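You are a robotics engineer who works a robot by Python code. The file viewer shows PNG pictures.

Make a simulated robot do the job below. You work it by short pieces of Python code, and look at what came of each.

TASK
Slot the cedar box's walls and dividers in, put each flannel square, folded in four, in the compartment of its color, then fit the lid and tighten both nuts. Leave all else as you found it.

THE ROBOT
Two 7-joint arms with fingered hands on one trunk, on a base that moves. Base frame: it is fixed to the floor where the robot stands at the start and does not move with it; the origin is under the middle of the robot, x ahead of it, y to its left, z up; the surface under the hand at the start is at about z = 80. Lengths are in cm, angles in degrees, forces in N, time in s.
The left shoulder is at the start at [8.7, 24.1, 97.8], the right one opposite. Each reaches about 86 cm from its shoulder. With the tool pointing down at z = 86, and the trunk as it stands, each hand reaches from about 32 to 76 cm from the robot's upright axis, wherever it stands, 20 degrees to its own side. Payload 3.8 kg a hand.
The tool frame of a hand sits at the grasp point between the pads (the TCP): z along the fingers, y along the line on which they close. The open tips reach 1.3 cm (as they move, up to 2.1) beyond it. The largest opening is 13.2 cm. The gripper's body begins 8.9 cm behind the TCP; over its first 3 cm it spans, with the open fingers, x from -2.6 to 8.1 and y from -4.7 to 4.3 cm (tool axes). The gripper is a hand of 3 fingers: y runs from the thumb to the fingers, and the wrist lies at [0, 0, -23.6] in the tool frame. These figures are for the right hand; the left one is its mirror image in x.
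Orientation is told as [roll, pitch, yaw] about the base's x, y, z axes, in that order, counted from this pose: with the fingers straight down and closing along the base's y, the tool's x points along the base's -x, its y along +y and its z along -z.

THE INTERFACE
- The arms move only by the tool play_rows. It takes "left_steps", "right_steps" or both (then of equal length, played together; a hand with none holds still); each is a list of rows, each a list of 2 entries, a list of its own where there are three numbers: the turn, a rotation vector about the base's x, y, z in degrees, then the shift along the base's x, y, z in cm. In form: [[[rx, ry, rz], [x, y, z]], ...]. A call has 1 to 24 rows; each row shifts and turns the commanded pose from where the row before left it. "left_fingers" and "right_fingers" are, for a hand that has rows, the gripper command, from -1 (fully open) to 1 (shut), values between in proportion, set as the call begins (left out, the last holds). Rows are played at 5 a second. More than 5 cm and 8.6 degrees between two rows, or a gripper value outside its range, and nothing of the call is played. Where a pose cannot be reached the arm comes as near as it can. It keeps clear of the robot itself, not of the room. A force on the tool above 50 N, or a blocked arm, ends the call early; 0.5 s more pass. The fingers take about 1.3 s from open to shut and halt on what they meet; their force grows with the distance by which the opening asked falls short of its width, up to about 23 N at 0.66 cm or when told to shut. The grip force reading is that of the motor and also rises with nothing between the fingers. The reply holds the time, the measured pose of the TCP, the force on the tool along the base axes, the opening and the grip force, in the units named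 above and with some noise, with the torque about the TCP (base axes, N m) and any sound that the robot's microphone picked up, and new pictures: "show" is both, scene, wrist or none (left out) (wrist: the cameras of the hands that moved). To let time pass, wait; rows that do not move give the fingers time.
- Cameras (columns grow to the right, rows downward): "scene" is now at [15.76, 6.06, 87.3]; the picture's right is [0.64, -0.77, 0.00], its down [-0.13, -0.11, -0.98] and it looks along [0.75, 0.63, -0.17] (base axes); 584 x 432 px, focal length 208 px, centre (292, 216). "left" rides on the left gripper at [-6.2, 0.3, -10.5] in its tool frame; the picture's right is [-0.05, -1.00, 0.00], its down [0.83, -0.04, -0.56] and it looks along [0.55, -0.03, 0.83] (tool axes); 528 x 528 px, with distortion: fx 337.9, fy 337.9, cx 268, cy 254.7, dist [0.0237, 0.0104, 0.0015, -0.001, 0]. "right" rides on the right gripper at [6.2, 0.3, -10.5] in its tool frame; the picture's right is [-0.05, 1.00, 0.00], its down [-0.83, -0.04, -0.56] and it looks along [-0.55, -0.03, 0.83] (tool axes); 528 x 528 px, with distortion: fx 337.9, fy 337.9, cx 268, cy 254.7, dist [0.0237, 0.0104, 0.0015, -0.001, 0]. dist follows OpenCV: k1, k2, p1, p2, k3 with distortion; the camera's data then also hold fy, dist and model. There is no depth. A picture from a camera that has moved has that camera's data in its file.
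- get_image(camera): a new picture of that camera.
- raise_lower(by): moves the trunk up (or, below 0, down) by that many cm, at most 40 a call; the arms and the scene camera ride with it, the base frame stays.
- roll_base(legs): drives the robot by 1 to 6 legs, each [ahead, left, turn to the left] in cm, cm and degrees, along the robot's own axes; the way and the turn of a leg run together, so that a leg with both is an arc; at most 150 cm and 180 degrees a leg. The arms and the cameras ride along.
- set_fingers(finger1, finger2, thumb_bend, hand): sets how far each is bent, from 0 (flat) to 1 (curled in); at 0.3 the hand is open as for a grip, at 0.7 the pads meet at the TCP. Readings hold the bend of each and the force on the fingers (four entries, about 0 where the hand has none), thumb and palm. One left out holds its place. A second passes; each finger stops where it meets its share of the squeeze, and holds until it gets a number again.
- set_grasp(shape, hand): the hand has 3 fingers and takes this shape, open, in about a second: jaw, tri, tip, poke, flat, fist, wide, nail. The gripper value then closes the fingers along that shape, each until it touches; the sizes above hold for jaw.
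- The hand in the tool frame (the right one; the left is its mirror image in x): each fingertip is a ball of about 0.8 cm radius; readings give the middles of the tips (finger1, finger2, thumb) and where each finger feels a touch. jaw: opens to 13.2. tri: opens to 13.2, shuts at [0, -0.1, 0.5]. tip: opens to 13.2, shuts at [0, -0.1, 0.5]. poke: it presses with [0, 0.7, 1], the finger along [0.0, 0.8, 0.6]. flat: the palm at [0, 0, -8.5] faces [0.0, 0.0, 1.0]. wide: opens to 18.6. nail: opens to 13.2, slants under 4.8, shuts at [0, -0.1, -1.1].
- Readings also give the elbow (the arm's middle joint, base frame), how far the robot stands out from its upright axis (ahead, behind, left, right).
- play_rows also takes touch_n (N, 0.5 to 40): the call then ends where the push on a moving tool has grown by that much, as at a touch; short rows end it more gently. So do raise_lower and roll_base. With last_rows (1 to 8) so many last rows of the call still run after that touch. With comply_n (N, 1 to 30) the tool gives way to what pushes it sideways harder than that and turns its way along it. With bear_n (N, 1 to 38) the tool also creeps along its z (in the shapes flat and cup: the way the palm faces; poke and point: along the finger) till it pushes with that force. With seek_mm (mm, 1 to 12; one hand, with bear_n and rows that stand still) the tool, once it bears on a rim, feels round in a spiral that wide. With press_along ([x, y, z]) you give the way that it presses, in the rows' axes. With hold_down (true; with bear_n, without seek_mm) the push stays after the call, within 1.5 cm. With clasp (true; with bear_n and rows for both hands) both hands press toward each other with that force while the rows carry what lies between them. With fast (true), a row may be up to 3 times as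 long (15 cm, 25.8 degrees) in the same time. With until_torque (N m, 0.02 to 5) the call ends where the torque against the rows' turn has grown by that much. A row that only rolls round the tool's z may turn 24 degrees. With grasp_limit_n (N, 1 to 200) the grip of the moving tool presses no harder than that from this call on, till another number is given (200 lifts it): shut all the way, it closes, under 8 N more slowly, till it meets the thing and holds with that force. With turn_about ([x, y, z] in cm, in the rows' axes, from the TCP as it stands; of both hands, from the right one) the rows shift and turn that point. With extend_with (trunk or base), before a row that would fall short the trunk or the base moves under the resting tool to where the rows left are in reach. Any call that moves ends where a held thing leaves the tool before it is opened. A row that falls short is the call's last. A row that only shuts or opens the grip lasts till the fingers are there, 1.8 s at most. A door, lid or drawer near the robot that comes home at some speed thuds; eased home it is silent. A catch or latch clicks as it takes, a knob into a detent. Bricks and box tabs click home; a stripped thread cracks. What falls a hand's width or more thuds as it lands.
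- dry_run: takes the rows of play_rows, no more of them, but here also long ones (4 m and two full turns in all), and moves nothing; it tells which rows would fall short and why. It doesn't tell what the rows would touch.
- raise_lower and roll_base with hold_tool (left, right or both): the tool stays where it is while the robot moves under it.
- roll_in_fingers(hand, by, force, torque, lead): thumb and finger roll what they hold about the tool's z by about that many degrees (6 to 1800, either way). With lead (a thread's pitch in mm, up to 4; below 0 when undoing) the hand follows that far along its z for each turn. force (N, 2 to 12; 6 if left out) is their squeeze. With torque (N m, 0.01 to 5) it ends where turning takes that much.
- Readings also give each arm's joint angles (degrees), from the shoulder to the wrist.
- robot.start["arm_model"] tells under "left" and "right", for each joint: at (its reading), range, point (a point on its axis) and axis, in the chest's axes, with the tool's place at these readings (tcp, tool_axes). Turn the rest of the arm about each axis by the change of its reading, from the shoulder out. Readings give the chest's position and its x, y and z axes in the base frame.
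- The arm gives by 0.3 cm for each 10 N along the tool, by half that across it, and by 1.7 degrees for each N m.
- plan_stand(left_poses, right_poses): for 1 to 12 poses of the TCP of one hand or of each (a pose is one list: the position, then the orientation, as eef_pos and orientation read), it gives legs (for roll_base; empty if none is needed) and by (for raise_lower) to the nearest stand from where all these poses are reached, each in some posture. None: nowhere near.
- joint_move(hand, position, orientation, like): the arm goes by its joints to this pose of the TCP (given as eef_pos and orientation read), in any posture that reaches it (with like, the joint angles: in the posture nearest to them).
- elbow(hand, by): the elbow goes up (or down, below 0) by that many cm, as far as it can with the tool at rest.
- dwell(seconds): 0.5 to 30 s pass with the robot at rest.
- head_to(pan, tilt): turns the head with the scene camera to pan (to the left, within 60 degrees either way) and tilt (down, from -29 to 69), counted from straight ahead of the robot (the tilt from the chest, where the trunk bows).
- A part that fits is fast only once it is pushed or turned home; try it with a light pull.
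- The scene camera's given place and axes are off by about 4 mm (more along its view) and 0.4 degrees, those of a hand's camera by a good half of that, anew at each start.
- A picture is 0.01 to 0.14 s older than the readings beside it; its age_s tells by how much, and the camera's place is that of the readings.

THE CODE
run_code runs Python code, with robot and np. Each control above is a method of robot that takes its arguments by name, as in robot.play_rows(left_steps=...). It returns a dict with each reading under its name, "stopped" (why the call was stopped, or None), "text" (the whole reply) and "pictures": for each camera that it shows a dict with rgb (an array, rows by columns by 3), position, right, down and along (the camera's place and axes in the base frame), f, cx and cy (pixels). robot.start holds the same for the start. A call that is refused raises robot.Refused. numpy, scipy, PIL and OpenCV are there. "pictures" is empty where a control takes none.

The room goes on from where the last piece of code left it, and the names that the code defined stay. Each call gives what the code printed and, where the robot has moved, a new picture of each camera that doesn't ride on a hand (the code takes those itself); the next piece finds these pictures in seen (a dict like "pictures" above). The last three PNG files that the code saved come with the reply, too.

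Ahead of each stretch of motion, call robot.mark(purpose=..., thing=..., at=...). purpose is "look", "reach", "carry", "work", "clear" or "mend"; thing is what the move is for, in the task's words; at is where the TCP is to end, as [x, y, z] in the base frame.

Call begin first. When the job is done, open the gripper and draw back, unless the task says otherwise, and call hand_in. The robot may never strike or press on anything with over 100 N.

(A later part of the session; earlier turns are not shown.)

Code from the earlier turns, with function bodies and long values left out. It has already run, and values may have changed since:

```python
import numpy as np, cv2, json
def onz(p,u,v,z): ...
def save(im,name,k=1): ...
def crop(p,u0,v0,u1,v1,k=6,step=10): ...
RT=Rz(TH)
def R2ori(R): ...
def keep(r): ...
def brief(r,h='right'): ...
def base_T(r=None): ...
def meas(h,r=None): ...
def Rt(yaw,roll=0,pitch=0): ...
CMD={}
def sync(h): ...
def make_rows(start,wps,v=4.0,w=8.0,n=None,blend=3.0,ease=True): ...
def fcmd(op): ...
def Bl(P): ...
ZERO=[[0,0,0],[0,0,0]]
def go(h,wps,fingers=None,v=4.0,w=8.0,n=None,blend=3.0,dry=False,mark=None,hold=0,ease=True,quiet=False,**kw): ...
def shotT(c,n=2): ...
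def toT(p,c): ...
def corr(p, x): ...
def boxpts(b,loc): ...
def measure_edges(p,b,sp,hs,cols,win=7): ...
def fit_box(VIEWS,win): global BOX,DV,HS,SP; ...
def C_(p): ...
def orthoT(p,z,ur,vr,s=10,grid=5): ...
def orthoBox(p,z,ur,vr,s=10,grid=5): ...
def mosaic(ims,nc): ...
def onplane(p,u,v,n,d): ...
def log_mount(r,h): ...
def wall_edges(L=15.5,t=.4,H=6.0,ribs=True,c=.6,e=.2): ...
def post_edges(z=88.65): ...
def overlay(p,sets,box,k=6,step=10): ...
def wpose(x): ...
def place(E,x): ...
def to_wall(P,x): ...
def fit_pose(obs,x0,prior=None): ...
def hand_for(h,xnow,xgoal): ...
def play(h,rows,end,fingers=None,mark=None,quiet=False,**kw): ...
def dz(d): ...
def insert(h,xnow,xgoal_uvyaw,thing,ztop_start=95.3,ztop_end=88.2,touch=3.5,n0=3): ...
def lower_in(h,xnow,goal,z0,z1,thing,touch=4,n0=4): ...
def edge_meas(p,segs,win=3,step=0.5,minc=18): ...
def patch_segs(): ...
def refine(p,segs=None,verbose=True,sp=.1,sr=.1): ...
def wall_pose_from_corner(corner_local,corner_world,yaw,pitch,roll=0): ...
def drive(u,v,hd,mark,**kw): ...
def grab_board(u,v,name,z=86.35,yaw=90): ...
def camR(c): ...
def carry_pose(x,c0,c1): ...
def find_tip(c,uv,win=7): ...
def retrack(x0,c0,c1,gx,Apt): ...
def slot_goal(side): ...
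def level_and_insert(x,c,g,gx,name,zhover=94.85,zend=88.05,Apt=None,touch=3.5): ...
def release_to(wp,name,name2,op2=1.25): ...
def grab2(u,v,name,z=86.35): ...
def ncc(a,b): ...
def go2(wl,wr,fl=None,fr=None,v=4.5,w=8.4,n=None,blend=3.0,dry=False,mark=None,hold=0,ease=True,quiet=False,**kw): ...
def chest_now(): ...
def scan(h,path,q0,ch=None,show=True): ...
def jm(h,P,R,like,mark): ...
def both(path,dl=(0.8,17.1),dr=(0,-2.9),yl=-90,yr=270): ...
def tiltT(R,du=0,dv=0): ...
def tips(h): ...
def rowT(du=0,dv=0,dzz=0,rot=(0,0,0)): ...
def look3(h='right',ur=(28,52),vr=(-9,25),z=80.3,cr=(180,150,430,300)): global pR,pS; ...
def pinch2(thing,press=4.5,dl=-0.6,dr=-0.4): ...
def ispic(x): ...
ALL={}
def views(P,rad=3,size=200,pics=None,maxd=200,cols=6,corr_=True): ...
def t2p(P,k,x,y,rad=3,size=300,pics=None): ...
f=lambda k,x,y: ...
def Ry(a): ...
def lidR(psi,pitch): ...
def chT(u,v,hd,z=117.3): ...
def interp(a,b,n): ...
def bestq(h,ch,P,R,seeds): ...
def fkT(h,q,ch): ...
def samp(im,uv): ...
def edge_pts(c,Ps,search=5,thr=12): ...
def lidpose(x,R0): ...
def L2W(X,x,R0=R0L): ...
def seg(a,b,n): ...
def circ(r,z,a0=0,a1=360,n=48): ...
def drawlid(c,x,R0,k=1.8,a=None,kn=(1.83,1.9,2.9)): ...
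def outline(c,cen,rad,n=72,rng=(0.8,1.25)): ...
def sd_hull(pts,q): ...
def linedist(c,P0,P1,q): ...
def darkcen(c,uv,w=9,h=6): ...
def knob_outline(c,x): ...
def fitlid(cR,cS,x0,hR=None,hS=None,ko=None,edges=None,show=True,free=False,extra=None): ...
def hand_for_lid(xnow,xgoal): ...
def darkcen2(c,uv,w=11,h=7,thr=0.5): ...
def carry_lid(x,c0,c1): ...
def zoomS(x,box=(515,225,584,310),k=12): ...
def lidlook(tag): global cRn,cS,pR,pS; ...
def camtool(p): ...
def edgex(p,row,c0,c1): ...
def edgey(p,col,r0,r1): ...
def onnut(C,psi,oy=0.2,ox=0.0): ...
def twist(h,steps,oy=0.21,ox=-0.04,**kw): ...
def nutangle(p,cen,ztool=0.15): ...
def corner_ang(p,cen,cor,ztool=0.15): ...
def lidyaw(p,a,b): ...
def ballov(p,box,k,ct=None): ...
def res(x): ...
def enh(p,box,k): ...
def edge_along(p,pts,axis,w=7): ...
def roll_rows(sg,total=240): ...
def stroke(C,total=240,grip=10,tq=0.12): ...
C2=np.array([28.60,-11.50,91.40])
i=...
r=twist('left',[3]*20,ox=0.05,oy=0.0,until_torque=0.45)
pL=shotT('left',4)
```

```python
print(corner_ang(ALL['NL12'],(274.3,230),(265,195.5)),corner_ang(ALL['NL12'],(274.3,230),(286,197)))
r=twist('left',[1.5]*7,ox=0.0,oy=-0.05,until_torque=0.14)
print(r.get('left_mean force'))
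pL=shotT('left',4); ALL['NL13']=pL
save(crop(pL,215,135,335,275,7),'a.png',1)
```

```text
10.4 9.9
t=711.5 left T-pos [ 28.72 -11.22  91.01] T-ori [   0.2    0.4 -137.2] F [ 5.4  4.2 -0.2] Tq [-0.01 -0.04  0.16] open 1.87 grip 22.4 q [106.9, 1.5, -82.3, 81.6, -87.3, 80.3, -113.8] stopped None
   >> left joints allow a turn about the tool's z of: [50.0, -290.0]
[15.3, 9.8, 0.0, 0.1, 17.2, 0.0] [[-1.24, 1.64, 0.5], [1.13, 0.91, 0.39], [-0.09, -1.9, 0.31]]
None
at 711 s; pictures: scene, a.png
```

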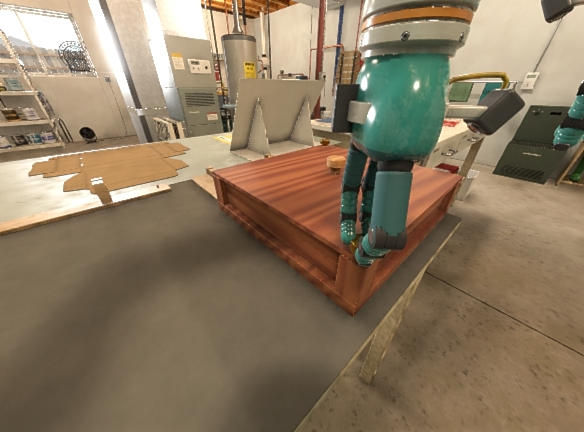

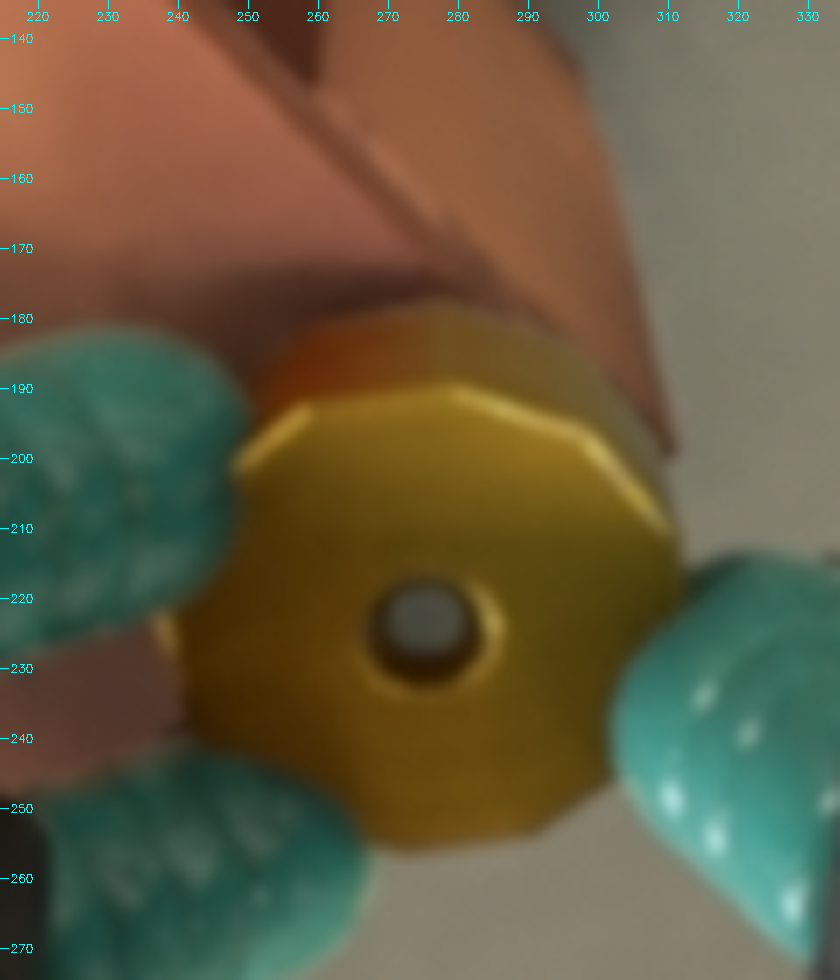

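```python
print(corner_ang(ALL['NL13'],(275.5,224.7),(279,189.8)),corner_ang(ALL['NL13'],(275.5,224.7),(258.5,192.5)))
P,R=meas('left')
robot.mark(purpose='clear',thing='nut',at=Bl(P+[0,0,6]))
r=keep(robot.play_rows(left_steps=[ZERO]*2,left_fingers=fcmd(5.2))); sync('left'); brief(r,'left')
P,R=CMD['left']
wps=[(P+[0,0,3.5],R),(np.array([36,-9,97.5]),Rt(-120))]
r=go('left',wps,v=2.2,fingers=-1.0,mark=('clear','nut'))
pL=shotT('left',4); ALL['NL14']=pL; pS=shotT('scene',5); ALL['NS30']=pS
save(pL['rgb'],'a.png',1.6); save(crop(pS,195,120,475,330,4),'b.png',1)
```

```text
11.3 11.2
t=713.6 left T-pos [ 28.75 -11.22  91.01] T-ori [   0.2    0.4 -137.2] F [ 0.8  0.2 -0.7] Tq [-0.04 -0.01 -0.01] open 5.26 grip 0.1 q [106.9, 1.7, -82.3, 81.7, -87.2, 80.2, -113.9] stopped None
   >> left joints allow a turn about the tool's z of: [50.0, -290.0]
t=715.4 left T-pos [35.62 -9.03 97.64] T-ori [  -0.1   -0.5 -120.4] F [ 0.4  0.5 -0.2] Tq [-0.02  0.02  0.02] open 13.18 grip 0.0 q [109.7, 10.8, -77.7, 79.6, -81.8, 85.3, -107.4] stopped None
   >> left joints allow a turn about the tool's z of: [60.0, -330.0]
at 715 s; pictures: scene, a.png, b.png
```

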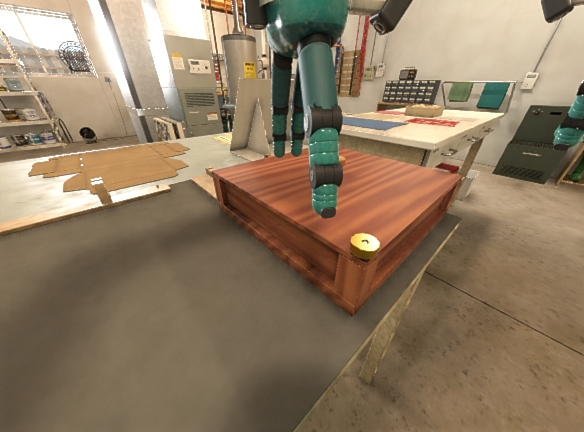

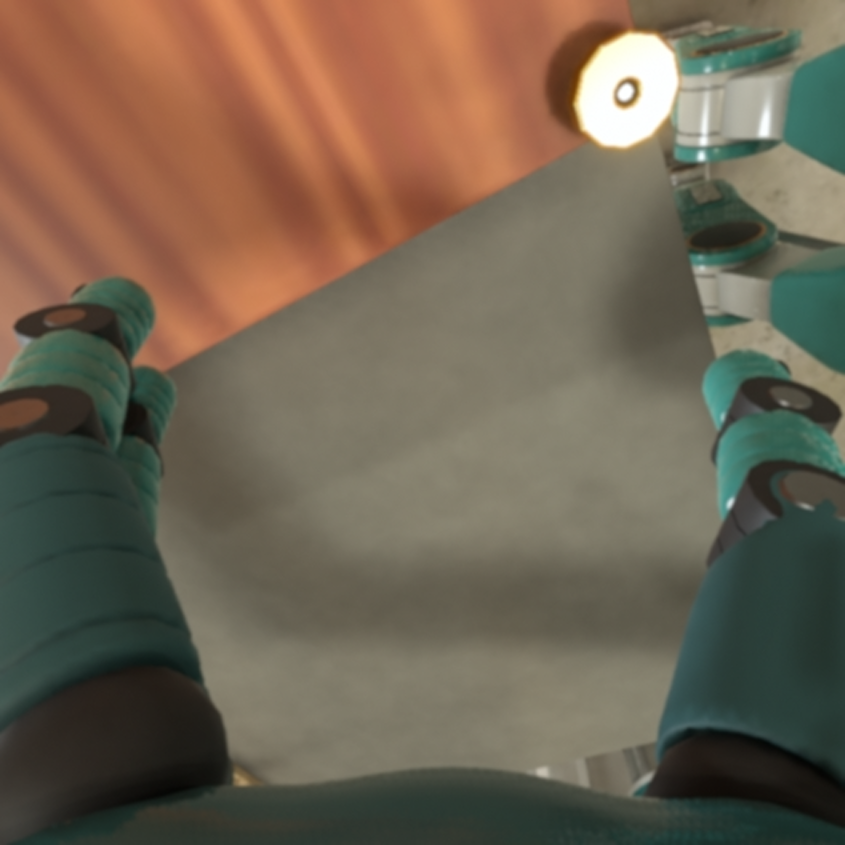

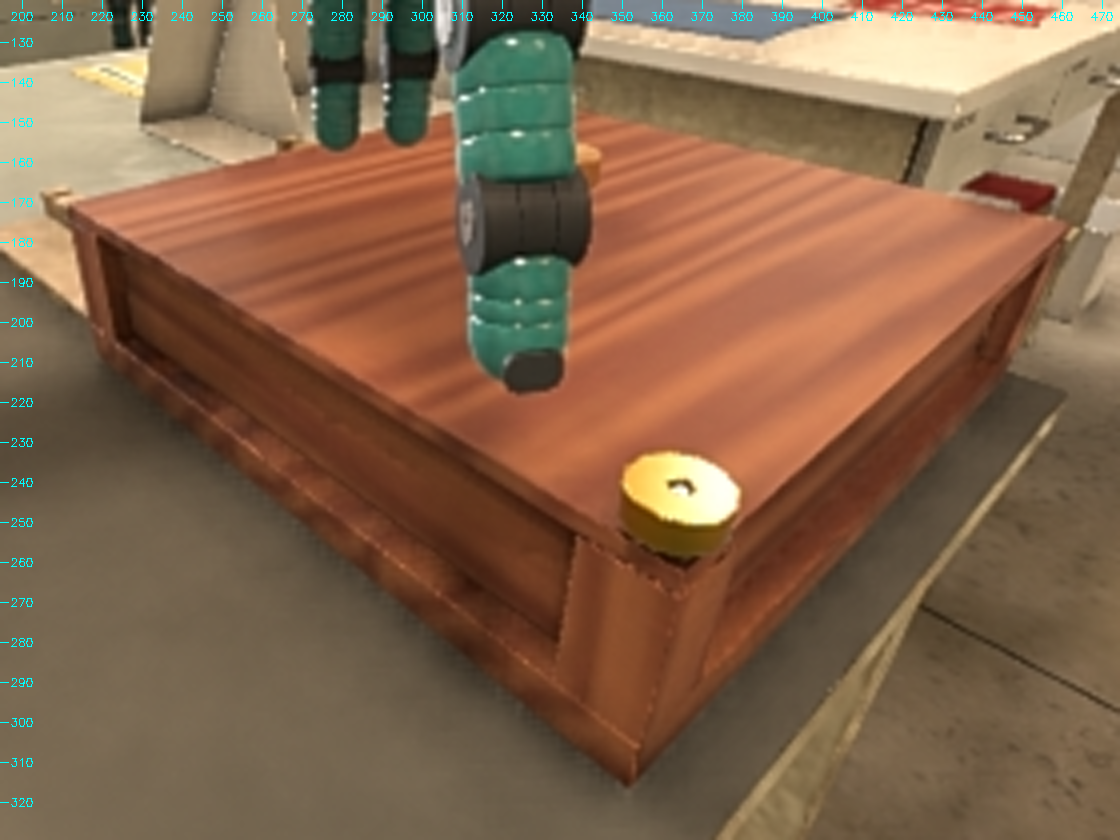

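```python
sync('right')
r=go2([(np.array([43,6,99.5]),Rt(-105)),(np.array([44,22,99.5]),Rt(-95))],[(CMD['right'][0]+[-2,0,1],CMD['right'][1])],fl=-1.0,fr=-1.0,v=4.0,mark=None,dry=True)
robot.mark(purpose='clear',thing='cedar box',at=Bl([44,22,99.5]))
rows=make_rows(CMD['left'],[(np.array([43,6,99.5]),Rt(-105)),(np.array([44,22,99.5]),Rt(-95))],v=4.0)
r=keep(robot.play_rows(left_steps=rows,right_steps=[ZERO]*len(rows),right_fingers=-1.0)); sync('left'); brief(r,'left'); brief(r,'right')
pS=shotT('scene',6); ALL['NS31']=pS; cS=C_(pS)
save(crop(pS,195,120,475,330,4),'a.png',1); save(pS['rgb'],'b.png',2); save(crop(pS,305,128,350,160,20),'c.png',1)
print('near nut',onz(cS,364.7,241.2,90.97).round(2),'lid corners',onz(cS,211.3,170.3,89.45).round(1),onz(cS,461.5,176,89.45).round(1))
```

```text
10 rows: every row is in reach
t=717.8 left T-pos [43.72 21.89 99.56] T-ori [ -0.2  -0.2 -95.6] F [-0.4 -0.1  0.8] Tq [0.01 0.   0.  ] open 13.19 grip 0.1 q [97.4, 66.7, -75.6, 121.6, -79.9, 85.1, -97.8] stopped None
   >> left joints allow a turn about the tool's z of: [70.0, -270.0] | right joints allow a turn about the tool's z of: [80.0, -280.0]
t=717.8 right T-pos [ 18.25 -35.09 100.  ] T-ori [  0.3   0.  171.5] F [-0.7  0.4 -1.1] Tq [-0.04  0.01  0.03] open 12.99 grip 0.1 q [40.7, 135.1, -48.4, 130.9, 118.1, -59.1, 100.9] stopped None
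   >> left joints allow a turn about the tool's z of: [70.0, -270.0] | right joints allow a turn about the tool's z of: [80.0, -280.0]
near nut [ 28.45 -11.56  90.97] lid corners [ 63.3 -10.3  89.4] [ 27.7 -45.8  89.4]
at 718 s; pictures: scene, a.png, b.png, c.png
```

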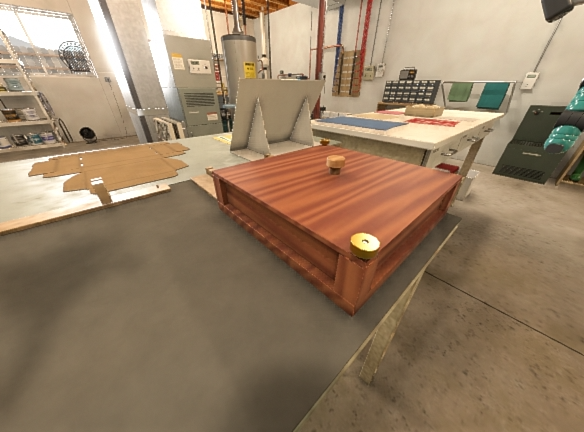

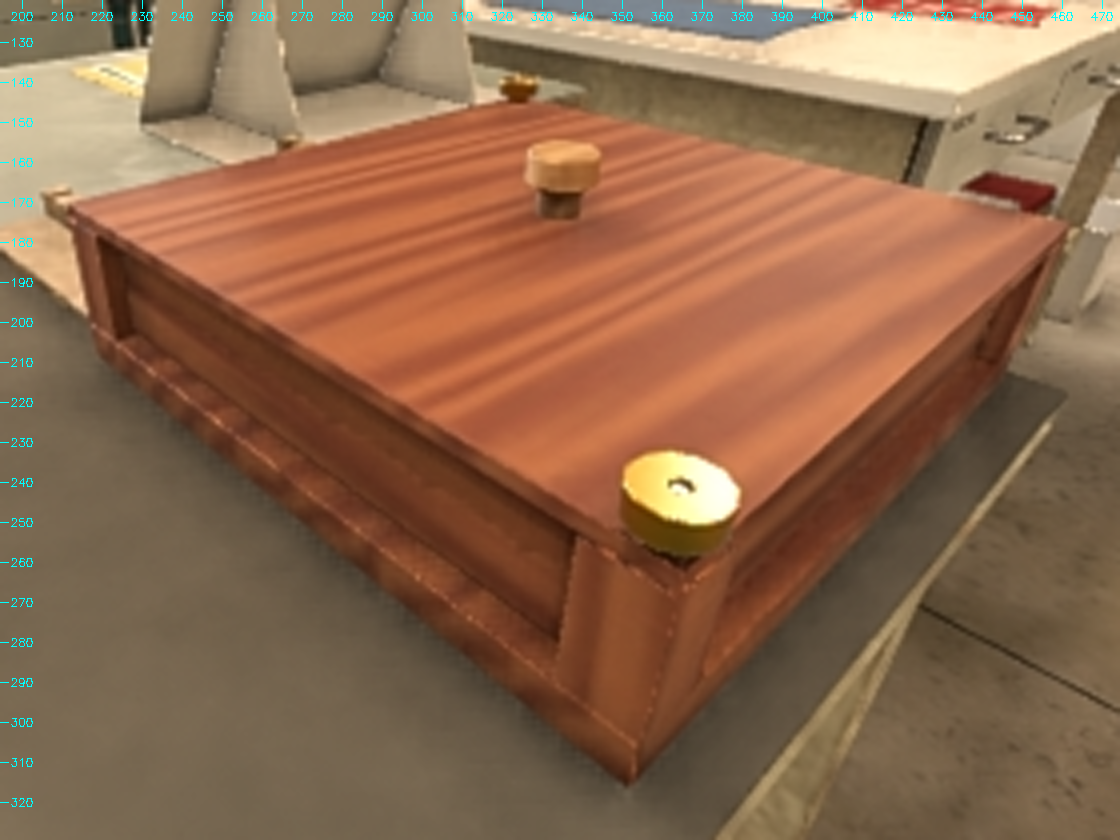

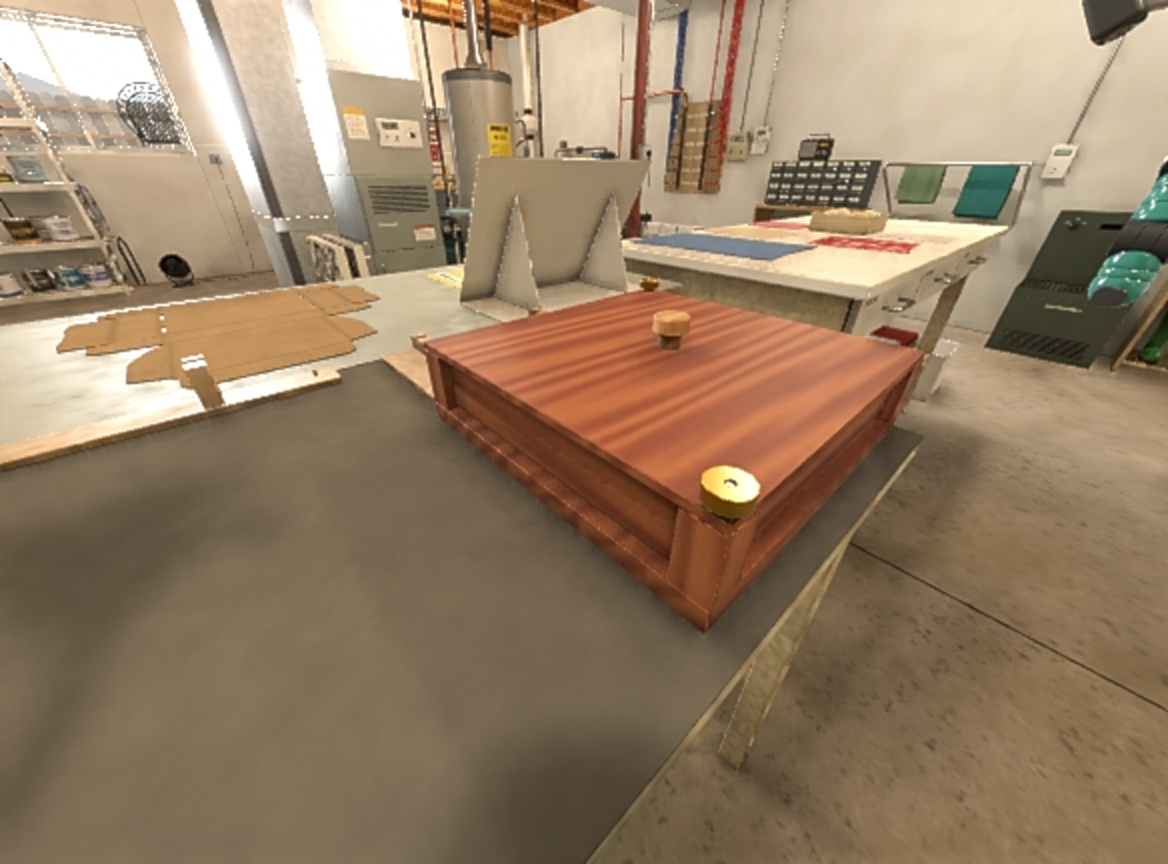

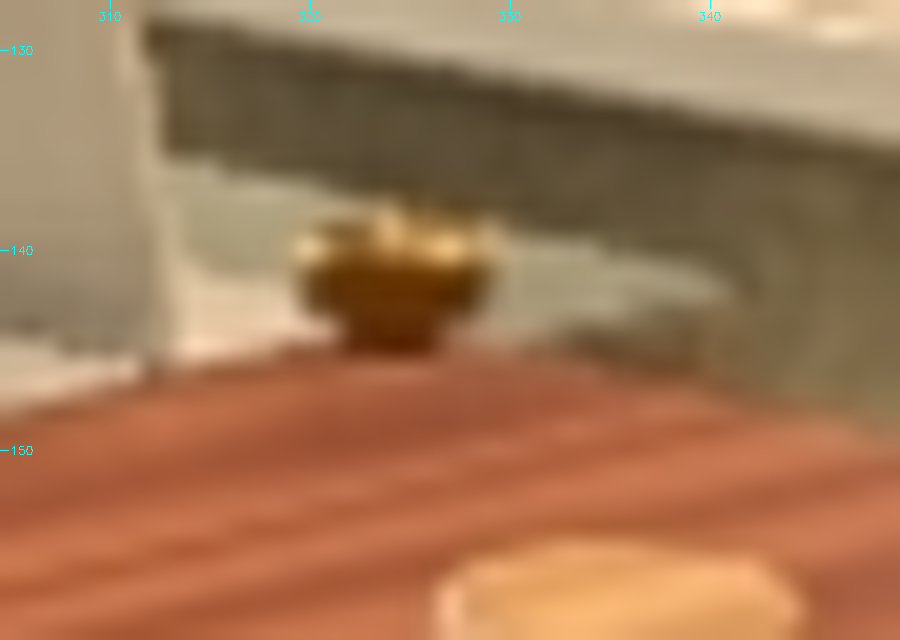

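Request:
hand_in()

```text
Handed in.
```

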